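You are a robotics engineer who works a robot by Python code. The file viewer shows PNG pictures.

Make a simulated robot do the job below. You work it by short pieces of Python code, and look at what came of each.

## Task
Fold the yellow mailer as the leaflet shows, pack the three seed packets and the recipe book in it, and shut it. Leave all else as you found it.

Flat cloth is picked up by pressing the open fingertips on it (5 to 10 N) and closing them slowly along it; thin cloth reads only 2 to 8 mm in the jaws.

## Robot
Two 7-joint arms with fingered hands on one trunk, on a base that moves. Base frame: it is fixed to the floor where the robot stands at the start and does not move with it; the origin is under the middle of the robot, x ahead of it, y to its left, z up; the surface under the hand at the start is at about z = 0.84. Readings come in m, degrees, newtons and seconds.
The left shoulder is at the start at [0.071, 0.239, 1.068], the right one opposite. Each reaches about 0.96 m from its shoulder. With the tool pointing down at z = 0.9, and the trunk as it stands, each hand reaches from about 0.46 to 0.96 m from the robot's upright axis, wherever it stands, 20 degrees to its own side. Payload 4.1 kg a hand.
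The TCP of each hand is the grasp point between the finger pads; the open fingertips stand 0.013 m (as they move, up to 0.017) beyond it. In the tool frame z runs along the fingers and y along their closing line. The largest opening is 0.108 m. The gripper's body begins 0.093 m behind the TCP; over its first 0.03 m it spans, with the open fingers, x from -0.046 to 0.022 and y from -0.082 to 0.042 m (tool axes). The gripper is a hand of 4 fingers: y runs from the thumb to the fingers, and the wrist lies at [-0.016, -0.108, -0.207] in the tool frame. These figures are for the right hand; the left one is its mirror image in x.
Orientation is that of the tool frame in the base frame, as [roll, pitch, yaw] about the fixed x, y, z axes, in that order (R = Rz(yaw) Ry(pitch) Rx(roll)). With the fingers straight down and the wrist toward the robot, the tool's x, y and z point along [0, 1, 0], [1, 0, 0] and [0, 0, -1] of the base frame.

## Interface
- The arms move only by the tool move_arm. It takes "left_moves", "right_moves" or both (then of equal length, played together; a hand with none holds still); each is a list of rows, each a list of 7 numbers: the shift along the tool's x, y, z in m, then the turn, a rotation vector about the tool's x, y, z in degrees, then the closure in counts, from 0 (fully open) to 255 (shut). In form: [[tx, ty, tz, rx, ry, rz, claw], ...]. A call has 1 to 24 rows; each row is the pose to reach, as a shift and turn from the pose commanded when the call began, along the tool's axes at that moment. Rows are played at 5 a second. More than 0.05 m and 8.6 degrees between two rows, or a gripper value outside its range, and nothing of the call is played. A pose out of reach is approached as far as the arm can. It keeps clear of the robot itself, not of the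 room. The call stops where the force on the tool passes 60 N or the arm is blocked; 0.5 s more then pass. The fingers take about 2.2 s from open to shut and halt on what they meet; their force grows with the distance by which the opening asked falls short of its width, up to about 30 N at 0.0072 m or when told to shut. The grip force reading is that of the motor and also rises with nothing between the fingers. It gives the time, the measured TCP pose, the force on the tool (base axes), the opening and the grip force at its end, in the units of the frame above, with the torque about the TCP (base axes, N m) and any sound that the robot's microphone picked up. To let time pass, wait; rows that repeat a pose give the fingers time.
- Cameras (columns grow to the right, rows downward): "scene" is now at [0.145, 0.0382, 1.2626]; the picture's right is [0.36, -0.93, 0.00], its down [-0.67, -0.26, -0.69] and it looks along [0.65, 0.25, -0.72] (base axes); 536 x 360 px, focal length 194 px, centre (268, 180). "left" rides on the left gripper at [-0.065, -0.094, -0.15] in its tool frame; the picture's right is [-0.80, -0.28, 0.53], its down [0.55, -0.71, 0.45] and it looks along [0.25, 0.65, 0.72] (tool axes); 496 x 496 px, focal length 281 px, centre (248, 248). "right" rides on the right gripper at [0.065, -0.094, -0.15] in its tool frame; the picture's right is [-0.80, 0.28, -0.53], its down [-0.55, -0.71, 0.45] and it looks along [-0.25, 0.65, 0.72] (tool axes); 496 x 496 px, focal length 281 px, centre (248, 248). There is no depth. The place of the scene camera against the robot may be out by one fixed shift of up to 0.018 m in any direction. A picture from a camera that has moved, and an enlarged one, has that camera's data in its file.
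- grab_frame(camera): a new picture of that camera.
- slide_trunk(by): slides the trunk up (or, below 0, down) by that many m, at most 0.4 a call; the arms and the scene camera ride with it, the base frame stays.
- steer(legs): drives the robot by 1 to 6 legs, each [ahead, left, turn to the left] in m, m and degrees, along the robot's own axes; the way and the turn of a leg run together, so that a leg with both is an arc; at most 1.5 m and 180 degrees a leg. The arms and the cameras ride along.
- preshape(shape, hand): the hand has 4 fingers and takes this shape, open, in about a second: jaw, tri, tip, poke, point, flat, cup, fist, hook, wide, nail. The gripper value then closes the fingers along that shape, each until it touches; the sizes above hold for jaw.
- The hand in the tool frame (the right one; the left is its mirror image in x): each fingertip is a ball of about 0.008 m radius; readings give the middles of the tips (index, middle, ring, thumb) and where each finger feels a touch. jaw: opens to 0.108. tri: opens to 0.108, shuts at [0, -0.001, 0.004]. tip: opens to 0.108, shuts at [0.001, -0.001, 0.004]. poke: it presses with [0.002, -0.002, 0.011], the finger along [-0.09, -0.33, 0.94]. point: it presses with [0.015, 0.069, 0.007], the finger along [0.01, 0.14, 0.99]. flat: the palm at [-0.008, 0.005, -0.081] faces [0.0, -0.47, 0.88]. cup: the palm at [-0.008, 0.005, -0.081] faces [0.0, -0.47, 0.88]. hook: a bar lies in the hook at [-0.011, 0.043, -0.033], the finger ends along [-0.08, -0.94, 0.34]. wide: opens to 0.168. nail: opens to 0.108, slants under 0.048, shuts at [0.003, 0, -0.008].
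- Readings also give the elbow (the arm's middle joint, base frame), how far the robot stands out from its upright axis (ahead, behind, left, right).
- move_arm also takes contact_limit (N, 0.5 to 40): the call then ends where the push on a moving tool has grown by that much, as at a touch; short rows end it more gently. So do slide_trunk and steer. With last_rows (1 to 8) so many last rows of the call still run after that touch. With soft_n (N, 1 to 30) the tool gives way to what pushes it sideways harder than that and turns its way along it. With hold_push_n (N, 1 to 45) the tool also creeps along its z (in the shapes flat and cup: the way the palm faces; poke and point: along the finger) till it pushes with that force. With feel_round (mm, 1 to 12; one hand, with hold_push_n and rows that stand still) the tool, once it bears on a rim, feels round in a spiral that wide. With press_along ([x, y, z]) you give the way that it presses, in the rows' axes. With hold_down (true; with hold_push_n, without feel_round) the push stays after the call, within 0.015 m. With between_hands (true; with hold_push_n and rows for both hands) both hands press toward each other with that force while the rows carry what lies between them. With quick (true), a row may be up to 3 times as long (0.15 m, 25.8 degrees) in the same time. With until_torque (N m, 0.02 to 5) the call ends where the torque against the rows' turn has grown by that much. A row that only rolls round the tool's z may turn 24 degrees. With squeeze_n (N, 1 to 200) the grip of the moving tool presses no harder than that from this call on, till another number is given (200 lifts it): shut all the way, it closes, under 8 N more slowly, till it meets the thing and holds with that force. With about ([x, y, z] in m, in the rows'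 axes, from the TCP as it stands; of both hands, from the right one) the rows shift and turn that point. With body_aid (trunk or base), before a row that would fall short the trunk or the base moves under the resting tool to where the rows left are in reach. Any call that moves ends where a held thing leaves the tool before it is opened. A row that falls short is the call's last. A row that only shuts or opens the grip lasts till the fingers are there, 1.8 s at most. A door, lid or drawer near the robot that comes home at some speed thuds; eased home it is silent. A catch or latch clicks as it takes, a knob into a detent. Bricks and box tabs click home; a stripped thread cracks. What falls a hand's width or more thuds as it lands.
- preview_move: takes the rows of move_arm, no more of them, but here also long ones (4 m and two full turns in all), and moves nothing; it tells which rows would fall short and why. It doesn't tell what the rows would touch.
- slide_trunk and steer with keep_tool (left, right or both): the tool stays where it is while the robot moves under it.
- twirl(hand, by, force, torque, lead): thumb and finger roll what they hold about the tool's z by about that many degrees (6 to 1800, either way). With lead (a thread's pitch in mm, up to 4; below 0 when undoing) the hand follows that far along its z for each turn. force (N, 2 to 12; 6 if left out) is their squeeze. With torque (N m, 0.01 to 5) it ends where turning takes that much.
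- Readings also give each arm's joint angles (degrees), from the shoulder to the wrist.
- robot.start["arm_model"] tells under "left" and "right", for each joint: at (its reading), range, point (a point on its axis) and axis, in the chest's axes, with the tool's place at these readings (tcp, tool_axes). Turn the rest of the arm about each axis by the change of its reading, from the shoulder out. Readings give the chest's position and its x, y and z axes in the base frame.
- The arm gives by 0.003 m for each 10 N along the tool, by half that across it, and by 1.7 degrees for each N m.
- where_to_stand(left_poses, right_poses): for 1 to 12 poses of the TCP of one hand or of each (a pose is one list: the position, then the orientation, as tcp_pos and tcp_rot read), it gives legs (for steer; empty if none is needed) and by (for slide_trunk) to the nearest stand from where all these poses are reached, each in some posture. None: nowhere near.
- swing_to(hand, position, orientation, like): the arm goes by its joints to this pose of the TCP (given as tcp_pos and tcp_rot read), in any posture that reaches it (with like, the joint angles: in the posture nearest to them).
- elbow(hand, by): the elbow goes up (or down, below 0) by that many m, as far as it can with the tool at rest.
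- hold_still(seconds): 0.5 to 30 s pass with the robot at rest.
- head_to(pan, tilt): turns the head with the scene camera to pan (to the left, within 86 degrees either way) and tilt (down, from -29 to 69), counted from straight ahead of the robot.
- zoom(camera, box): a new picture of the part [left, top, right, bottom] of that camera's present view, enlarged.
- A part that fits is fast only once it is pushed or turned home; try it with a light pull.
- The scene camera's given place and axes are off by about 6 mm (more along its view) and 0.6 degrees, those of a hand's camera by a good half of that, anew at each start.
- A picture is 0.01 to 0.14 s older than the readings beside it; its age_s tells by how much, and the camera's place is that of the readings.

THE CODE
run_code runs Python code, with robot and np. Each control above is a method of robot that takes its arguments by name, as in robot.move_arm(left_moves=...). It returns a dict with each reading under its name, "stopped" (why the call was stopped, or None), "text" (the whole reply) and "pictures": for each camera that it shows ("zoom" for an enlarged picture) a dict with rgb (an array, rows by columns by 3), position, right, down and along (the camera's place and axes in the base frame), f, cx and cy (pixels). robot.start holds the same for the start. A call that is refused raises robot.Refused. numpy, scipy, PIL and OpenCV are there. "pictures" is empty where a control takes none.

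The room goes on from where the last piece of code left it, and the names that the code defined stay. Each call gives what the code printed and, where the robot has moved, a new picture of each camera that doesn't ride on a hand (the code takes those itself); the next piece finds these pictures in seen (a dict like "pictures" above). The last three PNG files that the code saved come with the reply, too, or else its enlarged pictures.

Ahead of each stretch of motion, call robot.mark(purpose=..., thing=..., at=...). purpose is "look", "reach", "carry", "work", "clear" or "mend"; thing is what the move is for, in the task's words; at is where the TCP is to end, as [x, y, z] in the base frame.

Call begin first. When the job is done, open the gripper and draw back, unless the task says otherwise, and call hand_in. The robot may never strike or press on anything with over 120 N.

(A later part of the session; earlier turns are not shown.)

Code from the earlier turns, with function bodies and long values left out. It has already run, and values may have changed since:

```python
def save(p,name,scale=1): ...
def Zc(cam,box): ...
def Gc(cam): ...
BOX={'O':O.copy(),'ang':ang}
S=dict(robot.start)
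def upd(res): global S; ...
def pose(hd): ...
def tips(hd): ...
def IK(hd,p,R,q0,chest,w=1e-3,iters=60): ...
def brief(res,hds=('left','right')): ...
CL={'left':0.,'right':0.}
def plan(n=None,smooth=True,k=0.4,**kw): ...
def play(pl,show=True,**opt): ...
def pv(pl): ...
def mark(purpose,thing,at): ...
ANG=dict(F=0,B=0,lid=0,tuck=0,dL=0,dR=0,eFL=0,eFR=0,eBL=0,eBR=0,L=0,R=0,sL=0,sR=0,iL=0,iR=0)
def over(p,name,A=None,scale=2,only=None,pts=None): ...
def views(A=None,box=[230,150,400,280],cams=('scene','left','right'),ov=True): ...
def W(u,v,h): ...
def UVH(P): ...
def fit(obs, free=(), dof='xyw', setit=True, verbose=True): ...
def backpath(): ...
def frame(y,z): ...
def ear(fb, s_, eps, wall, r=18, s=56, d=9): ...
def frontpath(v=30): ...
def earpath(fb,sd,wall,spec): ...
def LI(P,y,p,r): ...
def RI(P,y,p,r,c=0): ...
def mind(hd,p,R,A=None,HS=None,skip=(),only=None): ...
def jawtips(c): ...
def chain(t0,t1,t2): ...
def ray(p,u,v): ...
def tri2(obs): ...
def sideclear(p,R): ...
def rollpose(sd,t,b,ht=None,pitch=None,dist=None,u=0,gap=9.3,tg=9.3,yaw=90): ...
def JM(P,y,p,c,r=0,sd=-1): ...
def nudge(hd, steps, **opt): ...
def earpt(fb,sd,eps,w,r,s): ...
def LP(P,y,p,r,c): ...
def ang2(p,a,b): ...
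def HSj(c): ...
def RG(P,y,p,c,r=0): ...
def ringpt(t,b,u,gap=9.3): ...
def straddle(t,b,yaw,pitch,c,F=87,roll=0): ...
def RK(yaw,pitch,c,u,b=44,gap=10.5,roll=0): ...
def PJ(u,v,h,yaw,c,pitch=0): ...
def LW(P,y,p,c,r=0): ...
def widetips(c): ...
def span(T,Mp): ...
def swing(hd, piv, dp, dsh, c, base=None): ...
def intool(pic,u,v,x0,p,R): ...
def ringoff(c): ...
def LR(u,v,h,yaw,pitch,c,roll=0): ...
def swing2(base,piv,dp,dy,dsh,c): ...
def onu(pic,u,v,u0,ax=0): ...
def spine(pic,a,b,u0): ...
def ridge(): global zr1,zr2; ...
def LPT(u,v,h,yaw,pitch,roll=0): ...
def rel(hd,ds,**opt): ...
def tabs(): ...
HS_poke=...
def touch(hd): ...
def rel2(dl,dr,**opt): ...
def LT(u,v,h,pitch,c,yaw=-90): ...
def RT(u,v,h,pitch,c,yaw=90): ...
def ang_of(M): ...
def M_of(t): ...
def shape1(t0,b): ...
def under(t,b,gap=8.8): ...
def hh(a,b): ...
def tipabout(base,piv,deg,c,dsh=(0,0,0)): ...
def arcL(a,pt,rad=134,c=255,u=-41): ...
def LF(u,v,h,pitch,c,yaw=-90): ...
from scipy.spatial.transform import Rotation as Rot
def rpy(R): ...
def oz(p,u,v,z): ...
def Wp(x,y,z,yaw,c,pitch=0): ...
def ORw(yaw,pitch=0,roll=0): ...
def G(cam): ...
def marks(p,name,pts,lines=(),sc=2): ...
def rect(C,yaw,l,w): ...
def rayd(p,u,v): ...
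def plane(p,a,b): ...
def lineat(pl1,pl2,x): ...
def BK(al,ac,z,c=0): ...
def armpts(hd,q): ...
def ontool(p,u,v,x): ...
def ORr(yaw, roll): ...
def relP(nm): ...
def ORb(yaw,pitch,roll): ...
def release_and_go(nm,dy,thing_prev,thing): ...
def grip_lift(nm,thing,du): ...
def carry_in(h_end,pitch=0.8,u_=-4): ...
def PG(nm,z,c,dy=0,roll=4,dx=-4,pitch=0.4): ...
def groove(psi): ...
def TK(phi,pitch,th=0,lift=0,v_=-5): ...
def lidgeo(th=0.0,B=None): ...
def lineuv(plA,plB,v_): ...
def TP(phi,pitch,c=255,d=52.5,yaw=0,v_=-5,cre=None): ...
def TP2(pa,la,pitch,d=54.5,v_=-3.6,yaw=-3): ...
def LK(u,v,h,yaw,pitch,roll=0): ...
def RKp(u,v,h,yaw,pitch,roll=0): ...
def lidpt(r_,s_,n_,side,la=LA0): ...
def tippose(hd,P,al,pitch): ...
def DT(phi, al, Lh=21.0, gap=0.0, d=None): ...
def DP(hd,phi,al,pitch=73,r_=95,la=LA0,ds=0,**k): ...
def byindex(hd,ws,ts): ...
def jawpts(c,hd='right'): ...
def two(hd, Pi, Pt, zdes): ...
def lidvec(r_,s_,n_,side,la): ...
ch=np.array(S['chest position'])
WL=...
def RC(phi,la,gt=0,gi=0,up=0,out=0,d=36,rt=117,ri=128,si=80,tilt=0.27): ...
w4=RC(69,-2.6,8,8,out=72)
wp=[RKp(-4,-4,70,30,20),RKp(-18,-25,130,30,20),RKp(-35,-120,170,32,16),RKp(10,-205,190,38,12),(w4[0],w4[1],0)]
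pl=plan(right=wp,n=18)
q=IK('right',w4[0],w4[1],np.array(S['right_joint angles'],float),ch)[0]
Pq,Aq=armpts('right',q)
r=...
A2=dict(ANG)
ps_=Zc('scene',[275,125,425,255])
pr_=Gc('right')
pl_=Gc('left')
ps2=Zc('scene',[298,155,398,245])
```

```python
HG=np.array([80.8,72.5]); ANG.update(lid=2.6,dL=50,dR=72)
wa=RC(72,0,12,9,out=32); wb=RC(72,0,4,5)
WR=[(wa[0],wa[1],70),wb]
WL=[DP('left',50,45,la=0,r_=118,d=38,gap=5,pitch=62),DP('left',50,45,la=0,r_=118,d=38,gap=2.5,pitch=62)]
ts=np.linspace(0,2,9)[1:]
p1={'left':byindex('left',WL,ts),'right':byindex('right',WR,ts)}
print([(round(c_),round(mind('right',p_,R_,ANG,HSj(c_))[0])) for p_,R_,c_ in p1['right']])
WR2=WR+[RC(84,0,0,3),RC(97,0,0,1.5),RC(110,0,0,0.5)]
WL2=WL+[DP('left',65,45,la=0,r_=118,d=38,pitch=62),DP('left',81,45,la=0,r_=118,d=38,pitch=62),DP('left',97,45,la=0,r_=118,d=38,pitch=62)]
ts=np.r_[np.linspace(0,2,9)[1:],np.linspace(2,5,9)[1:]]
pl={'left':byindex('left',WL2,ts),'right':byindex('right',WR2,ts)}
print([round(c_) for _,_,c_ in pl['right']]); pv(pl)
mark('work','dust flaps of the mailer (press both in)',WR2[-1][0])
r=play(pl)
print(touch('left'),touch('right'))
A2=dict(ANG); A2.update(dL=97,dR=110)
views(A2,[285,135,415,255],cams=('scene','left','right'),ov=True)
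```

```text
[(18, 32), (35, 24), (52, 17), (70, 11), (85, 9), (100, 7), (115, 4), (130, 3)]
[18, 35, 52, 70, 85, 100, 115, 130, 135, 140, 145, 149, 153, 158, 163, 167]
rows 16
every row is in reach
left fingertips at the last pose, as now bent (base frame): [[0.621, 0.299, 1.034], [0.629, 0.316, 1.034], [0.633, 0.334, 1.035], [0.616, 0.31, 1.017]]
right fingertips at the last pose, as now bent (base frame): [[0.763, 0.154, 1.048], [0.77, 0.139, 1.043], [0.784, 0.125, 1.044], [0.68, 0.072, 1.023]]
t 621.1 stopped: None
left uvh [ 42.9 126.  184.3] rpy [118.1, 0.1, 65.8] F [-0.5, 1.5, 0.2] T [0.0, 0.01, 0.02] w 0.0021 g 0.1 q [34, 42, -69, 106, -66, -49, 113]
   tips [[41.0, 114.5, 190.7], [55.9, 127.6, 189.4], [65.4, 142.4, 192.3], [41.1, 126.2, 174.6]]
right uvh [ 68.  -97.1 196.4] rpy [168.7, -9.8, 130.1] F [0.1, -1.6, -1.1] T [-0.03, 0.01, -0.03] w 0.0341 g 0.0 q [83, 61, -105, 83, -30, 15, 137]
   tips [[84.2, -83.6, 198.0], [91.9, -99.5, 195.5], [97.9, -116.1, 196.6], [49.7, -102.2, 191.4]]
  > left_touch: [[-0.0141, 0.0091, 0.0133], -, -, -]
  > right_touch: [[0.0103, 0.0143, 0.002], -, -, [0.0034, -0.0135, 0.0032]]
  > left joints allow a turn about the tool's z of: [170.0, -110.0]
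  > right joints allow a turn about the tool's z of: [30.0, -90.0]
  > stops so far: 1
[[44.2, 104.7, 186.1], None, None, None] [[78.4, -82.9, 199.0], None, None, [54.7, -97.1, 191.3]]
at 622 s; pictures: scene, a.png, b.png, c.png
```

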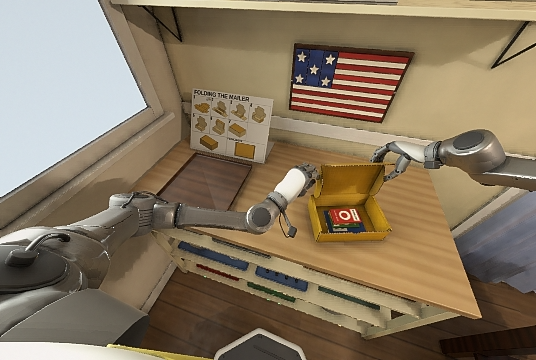

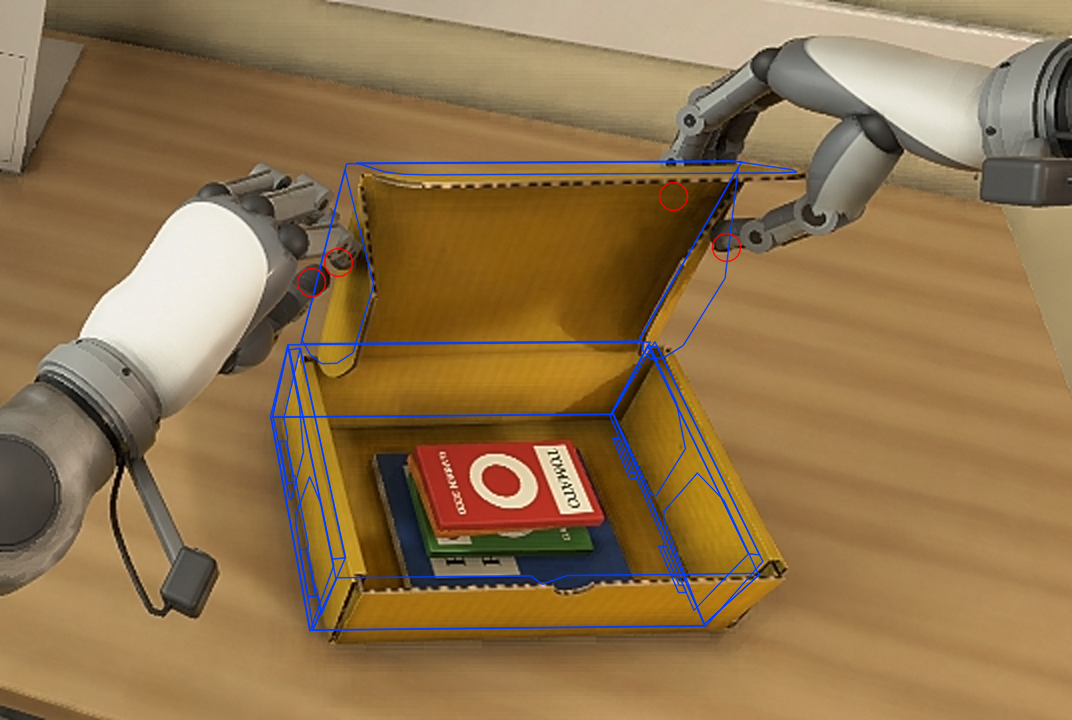

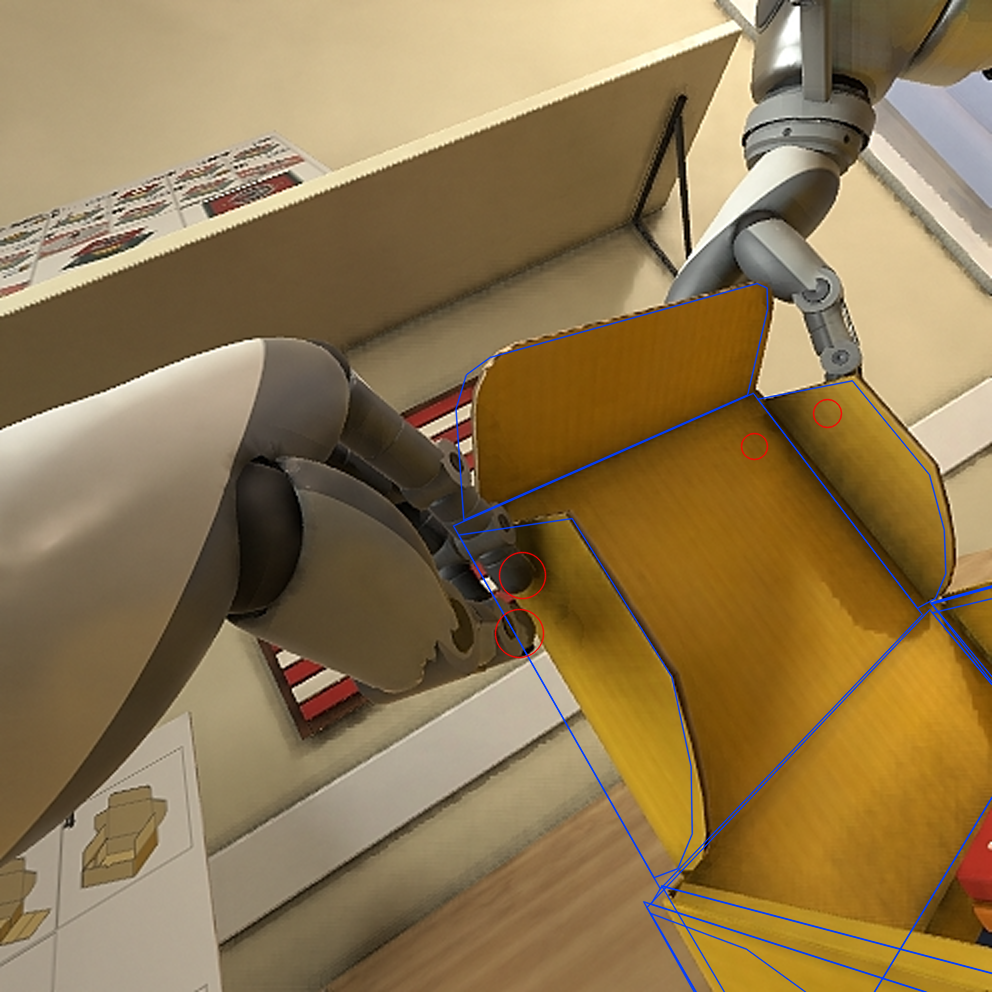

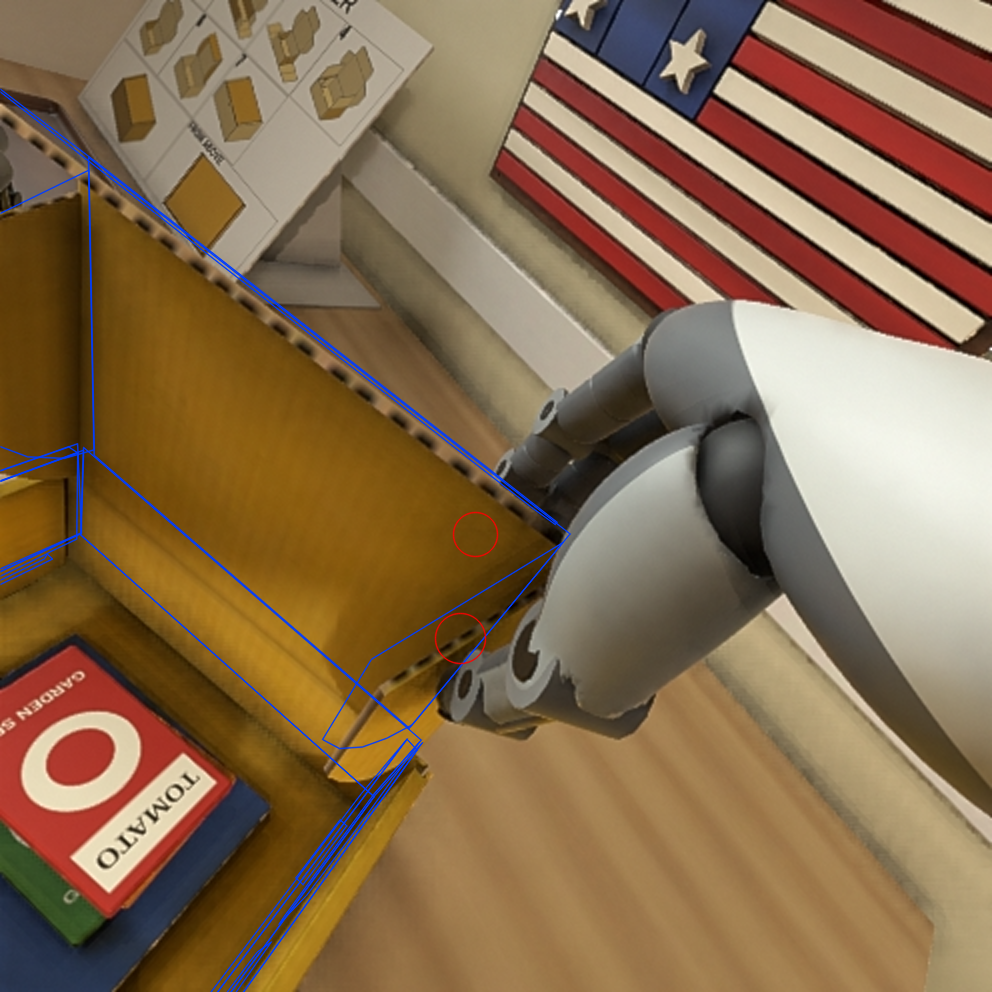

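```python
r=robot.hold_still(seconds=0.5); upd(r); brief(r)
print(r['right_fingertips'],r['right_width'],touch('left'),touch('right'))
ps_=Zc('scene',[295,150,405,250]); save(ps_,'a.png',2)
pl_=Gc('left'); pr_=Gc('right'); over(pr_,'b.png',ANG)
```

```text
t 622.2 stopped: None
left uvh [ 42.7 125.9 184.3] rpy [118.1, 0.1, 65.8] F [-0.2, 1.6, -1.4] T [-0.02, 0.04, 0.03] w 0.002 g 0.1 q [34, 42, -69, 106, -66, -49, 113]
   tips [[43.4, 114.1, 191.1], [55.7, 127.4, 189.4], [65.2, 142.3, 192.3], [41.0, 126.1, 174.6]]
right uvh [ 67.8 -96.8 196.3] rpy [168.7, -10.0, 129.7] F [0.3, -1.7, -1.3] T [0.01, -0.03, 0.04] w 0.0383 g 0.0 q [83, 61, -106, 84, -30, 15, 137]
   tips [[90.1, -80.3, 197.4], [95.8, -97.8, 196.0], [100.9, -114.6, 196.0], [41.1, -107.0, 187.9]]
  > left_mean force: [-0.95, 1.67, -0.35]
  > left_touch: [[-0.0128, 0.0098, 0.0126], -, -, -]
  > right_mean force: [0.07, -1.59, -0.56]
  > right_touch: [-, -, -, [0.0029, -0.0262, 0.0049]]
  > stops so far: 1
[[0.0085, 0.0258, 0.0055], [-0.0099, 0.026, 0.0037], [-0.0271, 0.026, 0.0006], [-0.0026, -0.0296, 0.0023]] 0.0383 [[44.7, 105.7, 187.0], None, None, None] [None, None, None, [42.9, -100.3, 187.0]]
at 623 s; pictures: scene, a.png, b.png
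```

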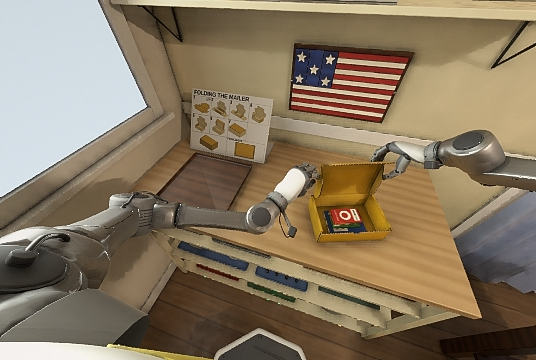

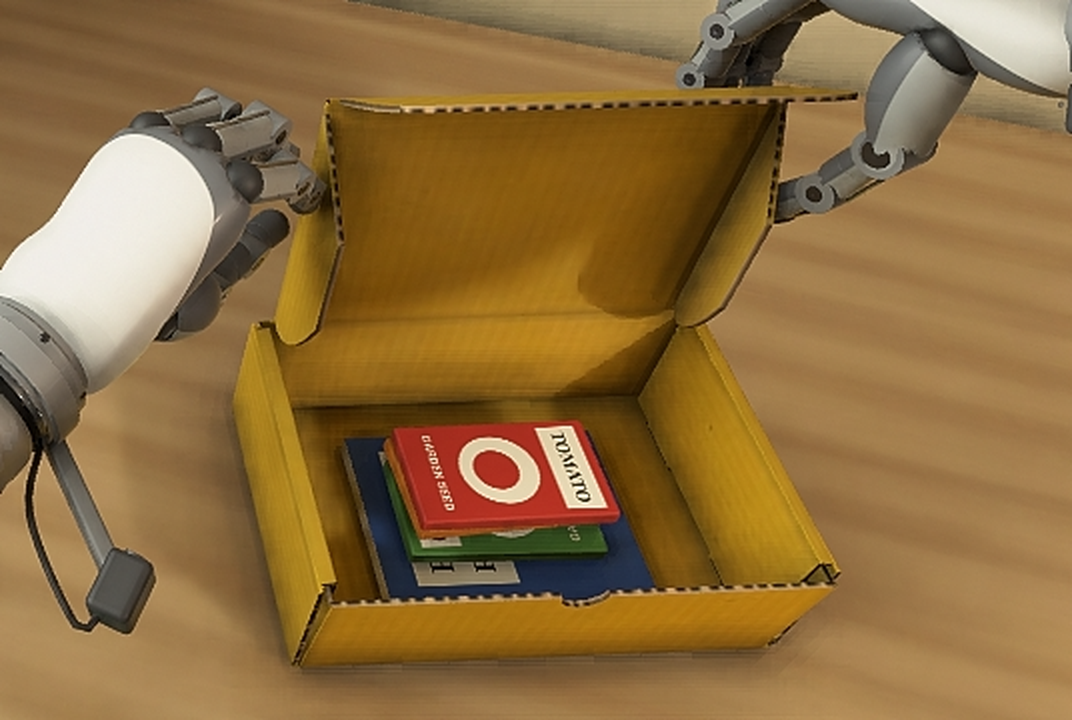

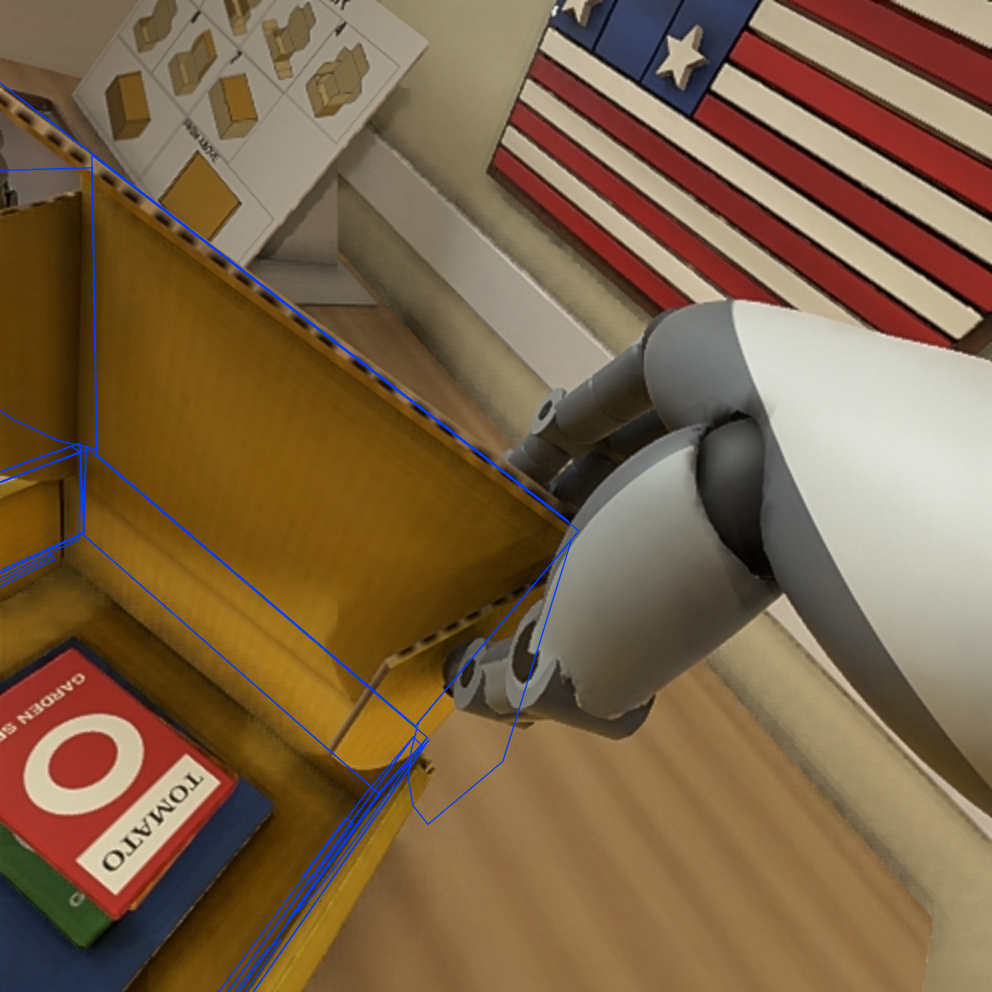

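```python
ANG.update(dL=92,dR=108)
obs=[(ps_,298,666,'base',3),(ps_,772,646,'base',0),(ps_,328,602,'F',5),(ps_,835,584,'F',1),(ps_,560,596,'F',4),(ps_,610,593,'F',2),(ps_,262,322,'B',2),(ps_,341,243,'dL',5),(ps_,318,332,'dL',4),(ps_,772,224,'dR',5),(ps_,724,304,'dR',4),(ps_,328,101,'lid',2),(ps_,782,103,'dR',6),
     (pl_,570,514,'dL',5),(pl_,675,680,'dL',4)]
o=fit(obs,['lid','dR','dL'],dof='xyw',setit=True); print(ANG)
over(ps_,'a.png',ANG); over(pl_,'b.png',ANG)
print('L',np.round([UVH(t_) for t_ in tips('left')],1).tolist(),'R',np.round([UVH(t_) for t_ in tips('right')],1).tolist())
print(touch('left'),touch('right'))
```

```text
O [0.6214 0.1662 0.8415] rpy [0.0, 0.0, 22.9] {'lid': np.float64(1.7), 'dR': np.float64(115.1), 'dL': np.float64(83.9)} res [ 3.  5.  3.  1.  3.  3.  6.  6.  8.  1.  2.  3. 17.  3.  4.]
{'F': np.float64(85.65458558180146), 'B': np.float64(87.42021498269214), 'lid': np.float64(1.6984226718399833), 'tuck': 54, 'dL': np.float64(83.93646367496281), 'dR': np.float64(115.09502723791748), 'eFL': 90, 'eFR': 90, 'eBL': 90, 'eBR': 90, 'L': 90, 'R': 90, 'sL': 78, 'sR': 78, 'iL': 102, 'iR': 102}
L [[53.2, 123.1, 191.1], [66.0, 136.0, 189.4], [75.9, 150.6, 192.3], [51.1, 135.2, 174.6]] R [[93.7, -72.7, 197.4], [98.9, -90.4, 196.0], [103.3, -107.3, 196.0], [43.8, -97.8, 187.9]]
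[[54.3, 114.7, 187.0], None, None, None] [None, None, None, [45.9, -91.2, 187.0]]
at 623 s; pictures: a.png, b.png
```

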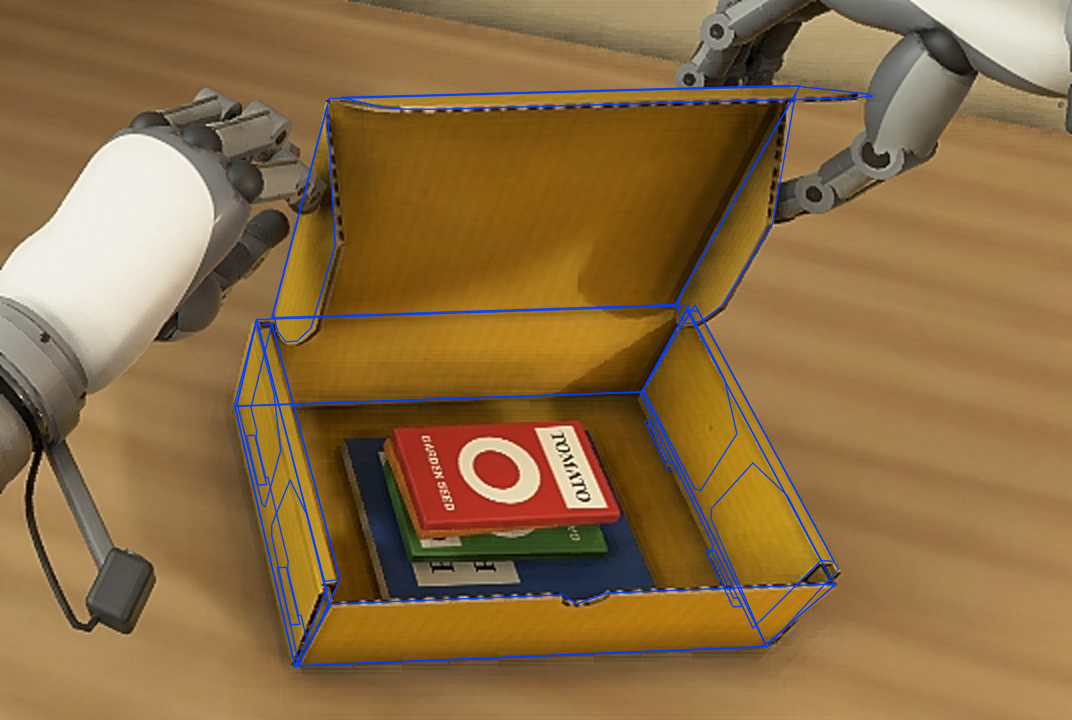

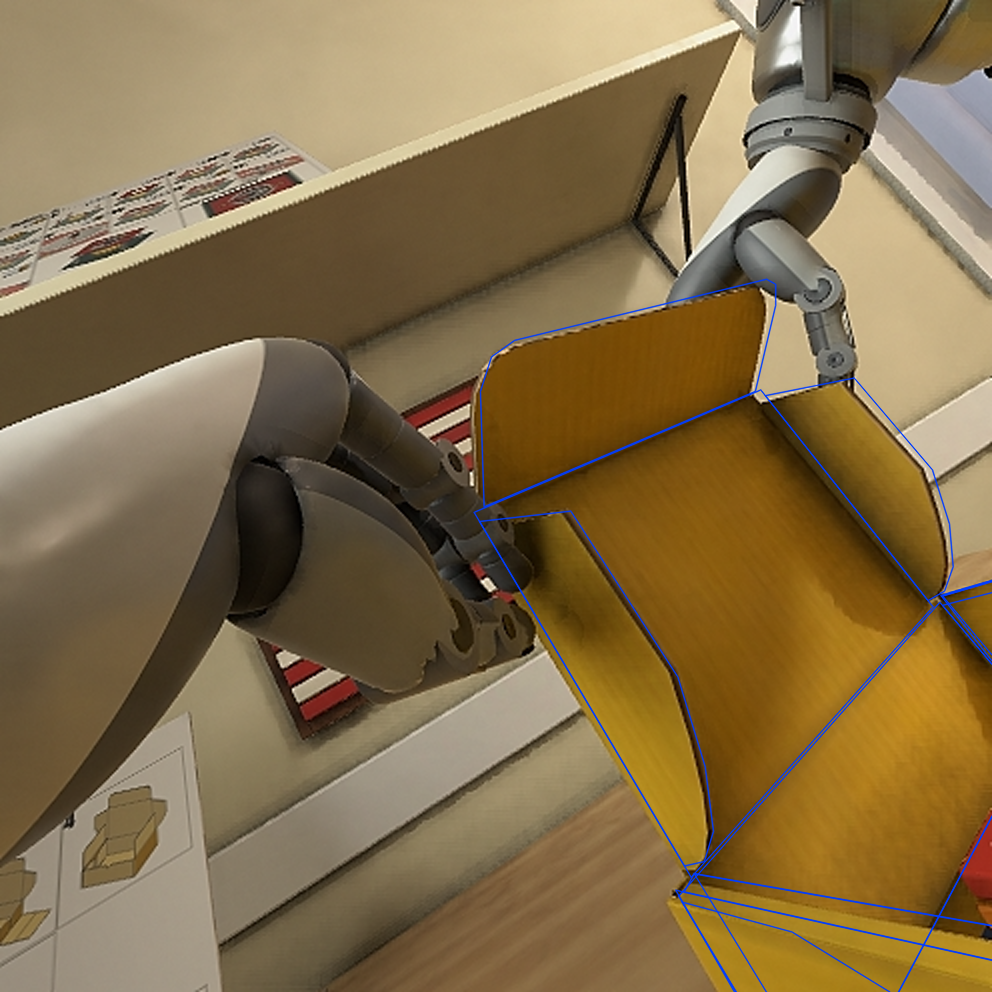

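```python
HG=np.array([81.3,72.5])
IXR=np.array([0.0085,0.0258,0.0050]); THR=np.array([-0.0026,-0.0296,0.0023]); DRR=np.linalg.norm(IXR-THR)*1000; cR=CL['right']
def tolid(P,la):
    a_=np.radians(la); d_=np.array([P[0],P[2]])-HG
    return np.array([d_@[-np.sin(a_),np.cos(a_)],abs(P[1]),d_@[-np.cos(a_),-np.sin(a_)]])
pR,RR_=pose('right')
print(tolid(UVH(pR+RR_@IXR),-0.9),tolid(UVH(pR+RR_@THR),-0.9),tolid(UVH(tips('left')[0]),-0.9))
zl=BOX['R'].T@RR_[:,2]; print('z',zl)
def fr(a_,z_):
    a_=a_/np.linalg.norm(a_); z_=z_-a_*(a_@z_); z_/=np.linalg.norm(z_); return np.array([a_,z_,np.cross(a_,z_)]).T
def R2(la,ri,st=95.0,rt=115,nt=39.0,ni=-9.5,tilt=0.22):
    si=st-np.sqrt(DRR**2-(ri-rt)**2-(nt-ni)**2)
    Pi,Pt=W(*lidpt(ri,si,ni,-1,la)),W(*lidpt(rt,st,nt,-1,la))
    z=BOX['R']@lidvec(-1,-tilt,-0.2,-1,la)
    R_=fr(Pi-Pt,z)@fr(IXR-THR,np.array([0,0,1.])).T
    return (Pt-R_@THR,R_,cR)
def L2(la,s_,n_,pitch,r_=119,al=46): return tippose('left',lidpt(r_,s_,n_,1,la),al,pitch)
w=R2(-0.9,124.7,st=97.8,ni=-10.5); print(np.round(UVH(w[0]),1),np.round(UVH(pR),1),np.degrees(Rot.from_matrix(w[1].T@RR_).magnitude()))
WL=[L2(3,119,32,61),L2(13,114.5,37,58)]; WR=[R2(3,124,st=96),R2(13,122,st=94)]
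ts=np.linspace(0,2,7)[1:]
pl={'left':byindex('left',WL,ts),'right':byindex('right',WR,ts)}
mark('work','lid of the mailer (lead it down, flaps inside)',WR[-1][0])
r=play(pl)
print(touch('left'),touch('right'),r.get('right_touch'))
A2=dict(ANG); A2.update(dL=95,dR=120,lid=15.6)
ps_=Zc('scene',[295,150,405,250]); over(ps_,'a.png',A2)
pl_=Gc('left'); pr_=Gc('right'); over(pl_,'b.png',A2); over(pr_,'c.png',A2)
```

```text
[125.6037  72.8247 -10.3261] [114.8129  97.8104  39.2615] [118.0999 123.0678  30.0057]
z [ 0.1382  0.2197 -0.9657]
[ 71.1 -88.  196. ] [ 70.9 -88.4 196.3] 1.9533476093685647
t 624.5 stopped: None
left uvh [ 20.7 125.3 176.8] rpy [121.9, 0.3, 67.1] F [-1.1, 2.3, 1.1] T [-0.05, -0.02, -0.05] w 0.002 g 0.0 q [33, 39, -72, 111, -60, -54, 104]
   tips [[20.5, 112.9, 182.4], [33.9, 126.5, 181.3], [43.7, 141.1, 184.4], [18.4, 126.0, 167.3]]
right uvh [ 41.9 -83.3 190.5] rpy [159.0, -2.4, 133.5] F [1.4, -0.8, 1.5] T [0.01, -0.01, -0.02] w 0.038 g 0.1 q [72, 67, -95, 94, -36, 4, 127]
   tips [[65.0, -66.3, 196.5], [69.4, -83.7, 195.9], [74.5, -100.3, 198.1], [19.4, -93.4, 177.5]]
  > left_touch: [[-0.0138, 0.0097, 0.013], -, -, -]
  > right_touch: [[0.0092, 0.0222, 0.0034], -, -, [0.001, -0.0223, 0.005]]
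  > left joints allow a turn about the tool's z of: [190.0, -100.0]
  > right joints allow a turn about the tool's z of: [130.0, -360.0]
  > stops so far: 1
[[22.0, 104.1, 178.2], None, None, None] [[59.3, -67.1, 195.7], None, None, [23.5, -88.5, 177.9]] [[0.0092, 0.0222, 0.0034], None, None, [0.001, -0.0223, 0.005]]
at 625 s; pictures: scene, a.png, b.png, c.png
```

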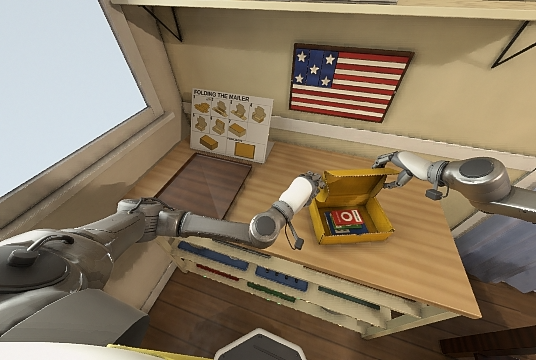

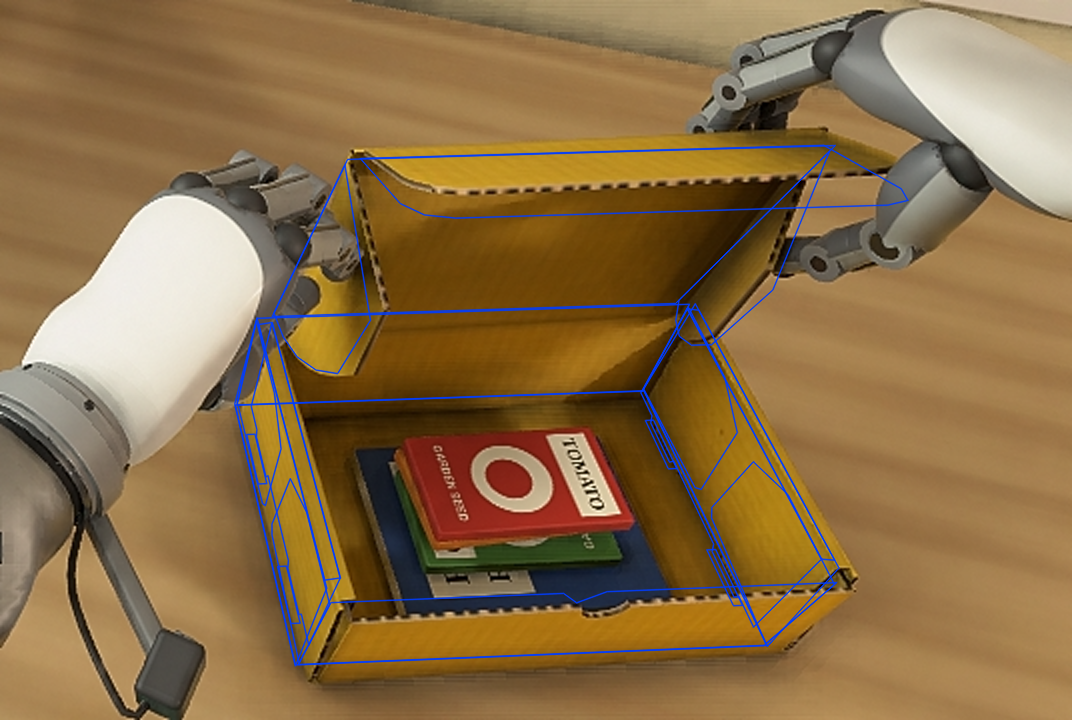

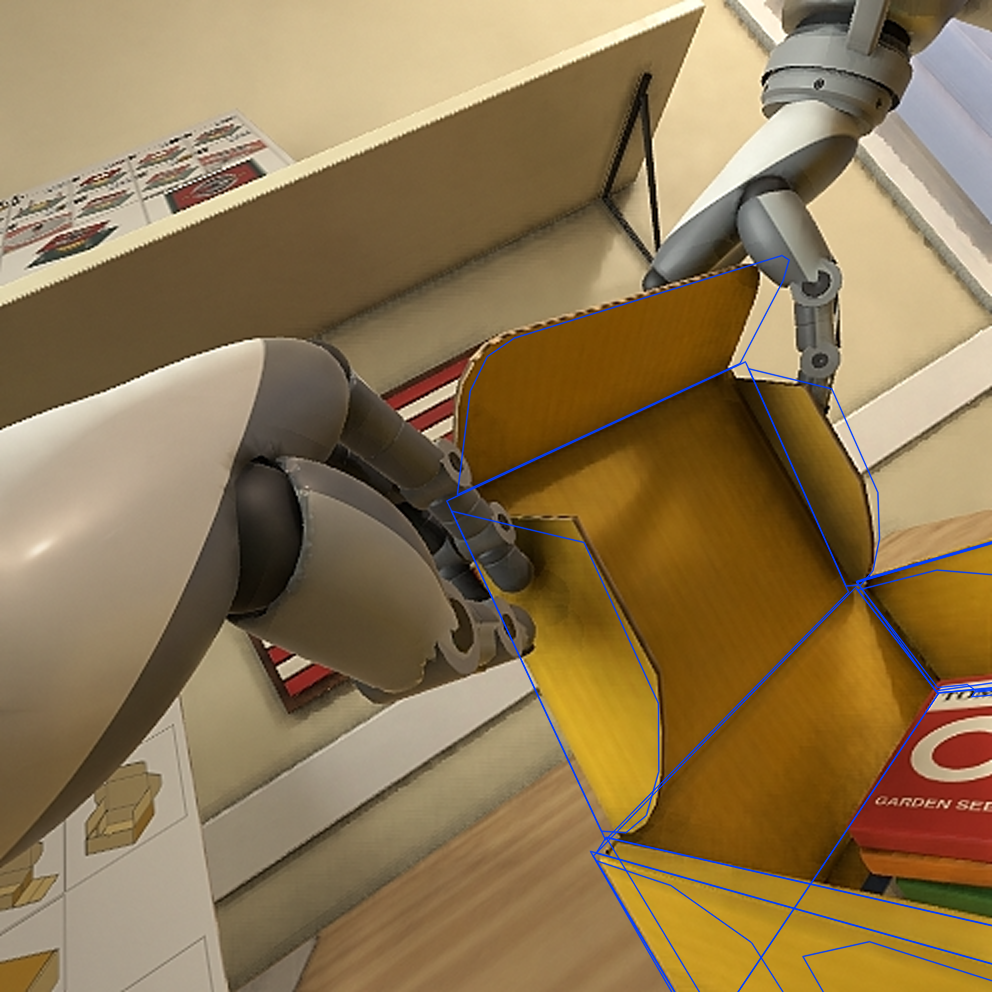

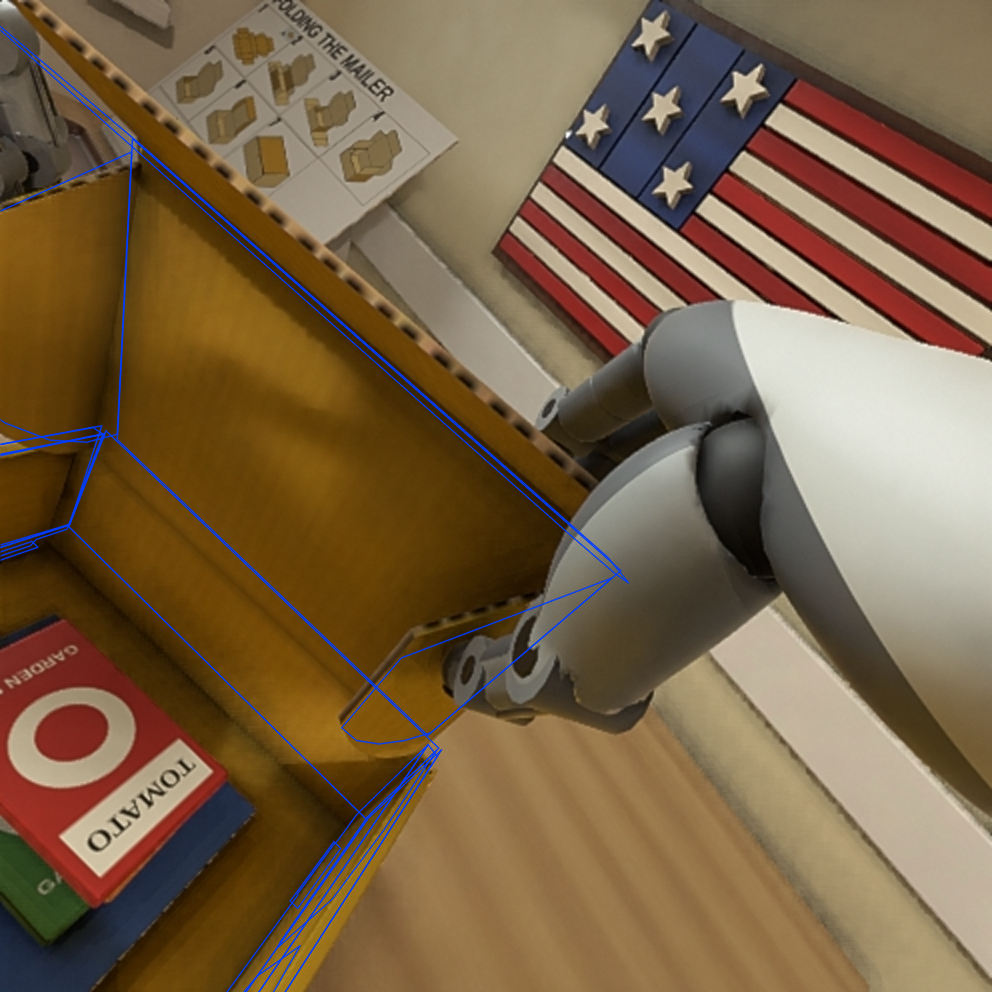

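```python
ps_=Zc('scene',[295,150,405,250]); save(ps_,'a.png',2)
ANG.update(dL=97,dR=122,lid=10)
obs=[(ps_,315,683,'base',3),(ps_,790,651,'base',0),(ps_,350,618,'F',5),(ps_,854,589,'F',1),(ps_,580,610,'F',4),(ps_,630,605,'F',2),(ps_,387,310,'dL',5),(ps_,353,374,'dL',4),(ps_,352,151,'lid',2),(ps_,825,129,'lid',1),
     (pl_,578,517,'dL',5),(pl_,660,678,'dL',4),(pr_,412,630,'dR',5),(pr_,341,722,'dR',4),(pl_,806,386,'dR',5),(pl_,864,480,'dR',4)]
o=fit(obs,['lid','dR','dL'],dof='xyw',setit=True); print(ANG)
la=ANG['lid']+ANG['B']-90; pR,RR_=pose('right')
print(la,tolid(UVH(pR+RR_@IXR),la),tolid(UVH(pR+RR_@THR),la),tolid(UVH(tips('left')[0]),la))
over(ps_,'b.png',ANG)
```

```text
O [0.6161 0.1602 0.8415] rpy [0.0, 0.0, 24.4] {'lid': np.float64(10.7), 'dR': np.float64(124.2), 'dL': np.float64(95.1)} res [ 4.  8.  5.  2.  3.  5.  4.  2.  0.  8.  2.  4. 12. 14.  5.  5.]
{'F': np.float64(85.65458558180146), 'B': np.float64(87.42021498269214), 'lid': np.float64(10.688953557369114), 'tuck': 54, 'dL': np.float64(95.05603359693592), 'dR': np.float64(124.1813262465388), 'eFL': 90, 'eFR': 90, 'eBL': 90, 'eBR': 90, 'L': 90, 'R': 90, 'sL': 78, 'sR': 78, 'iL': 102, 'iR': 102}
8.109168540061262 [123.4692  64.6566  -4.9289] [112.4069  91.7172  43.4964] [115.9736 115.6372  34.4933]
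at 625 s; pictures: a.png, b.png
```

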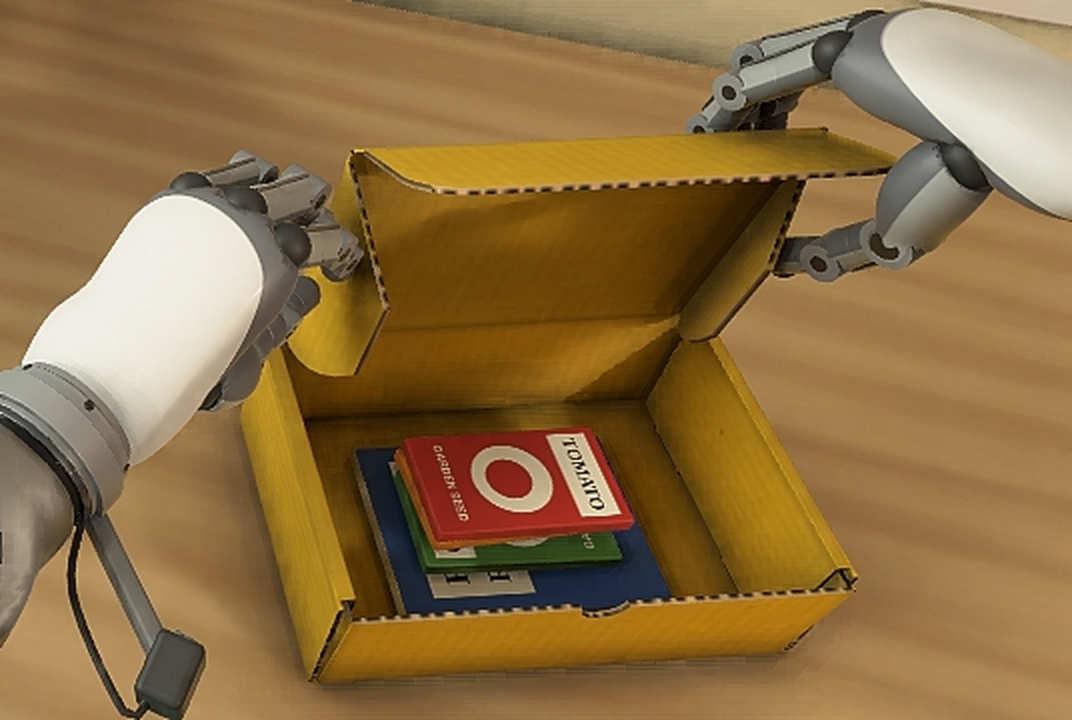

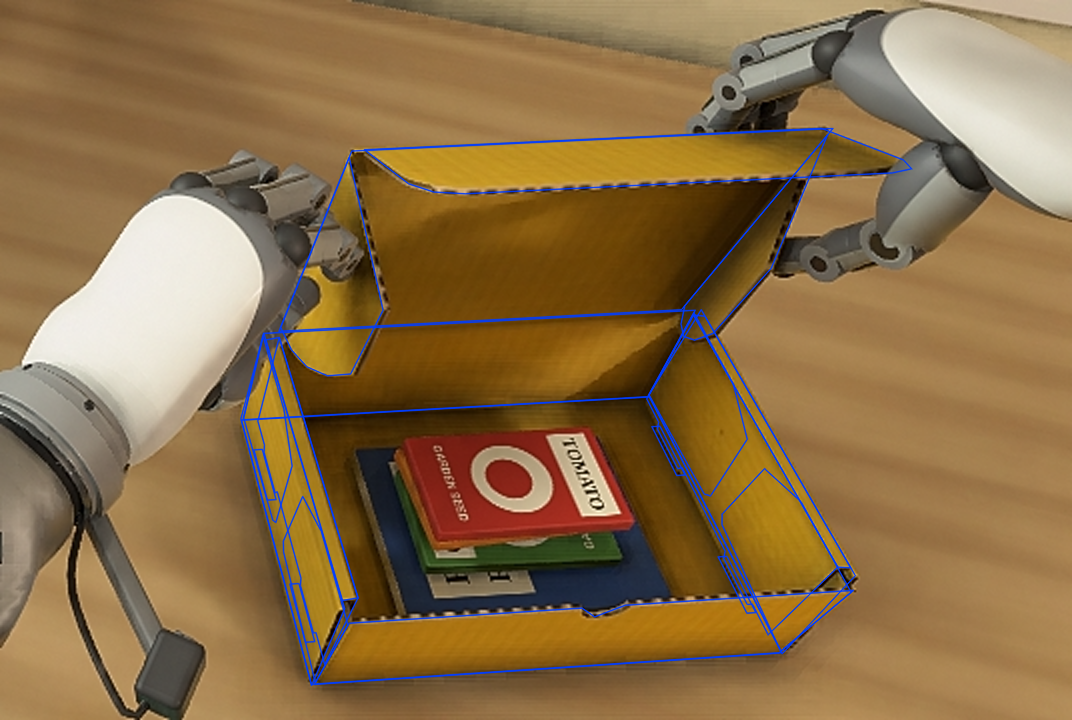

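```python
HG=np.array([78.8,72.5]); la=8.5
print(tolid(UVH(pR+RR_@IXR),la),tolid(UVH(pR+RR_@THR),la),tolid(UVH(tips('left')[0]),la))
kw=dict(st=92,nt=40.5,ni=-8)
WL=[L2(21,114,33,55,r_=114.5,al=47),L2(34,114,33.5,52,r_=114,al=47),L2(47,114,34,49,r_=114,al=47),L2(60,114,34,46,r_=114,al=47)]
WR=[R2(21,119,rt=111,**kw),R2(34,115,rt=110.5,**kw),R2(47,111,rt=110.5,**kw),R2(60,107,rt=110.5,**kw)]
A3=dict(ANG); A3.update(B=89.5,lid=60.5)
print(mind('left',*WL[-1][:2],A3,HSj(248),only=('L','sL','iL','F','base')) if True else 0, mind('right',*WR[-1][:2],A3,HSj(cR),only=('R','sR','iR','F','tuck')))
q=IK('right',WR[-1][0],WR[-1][1],np.array(S['right_joint angles'],float),ch)[0]; Pq,Aq=armpts('right',q); print(np.round(q),np.round([UVH(x) for x in Pq[3:]]).tolist(),np.round(Aq[5],2),rpy(BOX['R'].T@WR[-1][1]))
ts=np.linspace(0,4,17)[1:]
pl={'left':byindex('left',WL,ts),'right':byindex('right',WR,ts)}
pv(pl)
```

```text
[123.0632  64.6566  -8.2435] [112.3315  91.7172  40.2561] [115.8367 115.6372  31.2289]
(np.float64(9.384864126531706), 'thtip/sL') (np.float64(-16.334284354507403), 'thbase/tuck')
[  30.   63.  -60.   94. -120.  -28.  171.] [[-525.0, -242.0, 303.0], [-431.0, -251.0, 246.0], [-248.0, -145.0, 146.0], [-194.0, -132.0, 148.0]] [-0.62  0.78 -0.08] [124.3, 13.9, 104.0]
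rows 16
every row is in reach
left fingertips at the last pose, as now bent (base frame): [[0.535, 0.248, 0.941], [0.541, 0.266, 0.941], [0.545, 0.284, 0.944], [0.524, 0.261, 0.928]]
right fingertips at the last pose, as now bent (base frame): [[0.633, 0.099, 0.976], [0.644, 0.085, 0.979], [0.651, 0.07, 0.985], [0.621, 0.063, 0.935]]
at 625 s; pictures: scene
```

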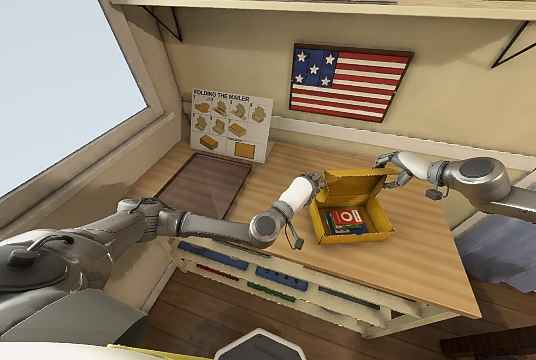

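```python
An=dict(ANG); An.update(B=89.5,lid=9)
print('now',mind('right',pR,RR_,An,HSj(cR),only=('tuck',)))
for tilt in (0.22,0.4,0.55,0.7):
    out=[]
    for la_,ri in ((21,121),(34,118),(47,114),(60,110)):
        w=R2(la_,ri,rt=110.5,tilt=tilt,**kw); A3=dict(ANG); A3.update(B=89.5,lid=la_+0.5)
        out.append((round(mind('right',w[0],w[1],A3,HSj(cR),only=('tuck',))[0]),mind('right',w[0],w[1],A3,HSj(cR),only=('tuck',))[1]))
    q=IK('right',w[0],w[1],np.array([6,32,-16,90,-45,29,65.]),ch)[0]; Pq,Aq=armpts('right',q)
    print(tilt,out,mind('right',w[0],w[1],A3,HSj(cR),only=('lid',),skip=('ixtip','ixDIP')),mind('right',w[0],w[1],A3,HSj(cR),only=('R','sR','iR','F')),np.round(q),np.round(UVH(Pq[5])),np.round(Aq[5],2),rpy(BOX['R'].T@w[1]))
```

```text
now (np.float64(-6.7590079633489815), 'thbase/tuck')
0.22 [(-6, 'thbase/tuck'), (-10, 'thbase/tuck'), (-15, 'thbase/tuck'), (-19, 'thbase/tuck')] (np.float64(5.567084799032365), 'mdDIP/lid') (np.float64(19.63086274076024), 'thtip/sR') [  3.  28. -15.  92. -47.  26.  61.] [-249. -151.  136.] [ 0.1  -0.25  0.96] [121.5, 14.1, 104.7]
0.4 [(-1, 'thbase/tuck'), (-5, 'thbase/tuck'), (-9, 'thbase/tuck'), (-12, 'thbase/tuck')] (np.float64(5.663079536475278), 'mdtip/lid') (np.float64(19.61545837879601), 'thtip/sR') [  7.  34. -18.  89. -44.  30.  69.] [-237. -177.  147.] [ 0.13 -0.18  0.98] [124.6, 9.1, 111.7]
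0.55 [(3, 'thbase/tuck'), (0, 'thbase/tuck'), (-4, 'thbase/tuck'), (-5, 'thbase/tuck')] (np.float64(5.432348181767308), 'mdtip/lid') (np.float64(19.599827697991504), 'thtip/sR') [ 10.  37. -21.  87. -42.  35.  74.] [-225. -197.  153.] [ 0.15 -0.13  0.98] [126.6, 5.0, 116.9]
0.7 [(8, 'thbase/tuck'), (5, 'thbase/tuck'), (3, 'thbase/tuck'), (2, 'thbase/tuck')] (np.float64(5.108386158525972), 'mdtip/lid') (np.float64(19.582869914520906), 'thtip/sR') [ 13.  40. -24.  83. -39.  39.  77.] [-212. -215.  158.] [ 0.18 -0.1   0.98] [128.1, 1.0, 121.6]
at 625 s; pictures: none, as the robot has not moved
```

```python
WR=[R2(21,120,rt=111,tilt=0.42,**kw),R2(34,117,rt=110.5,tilt=0.6,**kw),R2(47,114,rt=110.5,tilt=0.68,**kw),R2(60,110,rt=110.5,tilt=0.7,**kw)]
pl={'left':byindex('left',WL,ts),'right':byindex('right',WR,ts)}
mark('work','lid of the mailer (lead it down, flaps inside)',WR[-1][0])
r=play(pl,contact_limit=10)
print(touch('left'),touch('right'),r.get('right_touch'))
A3=dict(ANG); A3.update(B=89,lid=61)
ps_=Zc('scene',[295,160,415,260]); over(ps_,'a.png',A3)
pl_=Gc('left'); pr_=Gc('right'); save(pl_,'b.png',2); save(pr_,'c.png',2)
```

```text
t 629.4 stopped: None
left uvh [-37.1 128.5  94.7] rpy [134.1, -0.1, 67.0] F [-2.0, 1.7, -1.0] T [0.0, 0.01, -0.01] w 0.0016 g 0.1 q [28, 34, -78, 112, -52, -60, 94]
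   tips [[-36.9, 115.2, 97.9], [-23.4, 128.7, 97.4], [-12.7, 142.5, 101.4], [-40.7, 130.7, 85.8]]
right uvh [-25.3 -81.8 116.6] rpy [127.9, 1.2, 145.8] F [0.2, -1.1, 3.7] T [0.07, -0.02, 0.02] w 0.0386 g 0.1 q [15, 46, -33, 87, -24, 34, 67]
   tips [[-14.2, -64.0, 134.5], [-4.2, -80.1, 135.0], [2.7, -96.0, 137.3], [-36.1, -91.5, 92.8]]
  > left_touch: [[-0.0142, 0.0163, 0.0073], -, -, -]
  > right_touch: [[0.0095, 0.0205, 0.0049], -, -, [0.0026, -0.0205, 0.005]]
  > left joints allow a turn about the tool's z of: [190.0, -90.0]
  > right joints allow a turn about the tool's z of: [190.0, -260.0]
  > stops so far: 1
[[-36.4, 106.7, 101.3], None, None, None] [[-16.3, -64.9, 129.6], None, None, [-33.8, -84.5, 97.3]] [[0.0095, 0.0205, 0.0049], None, None, [0.0026, -0.0205, 0.005]]
at 629 s; pictures: scene, a.png, b.png, c.png
```

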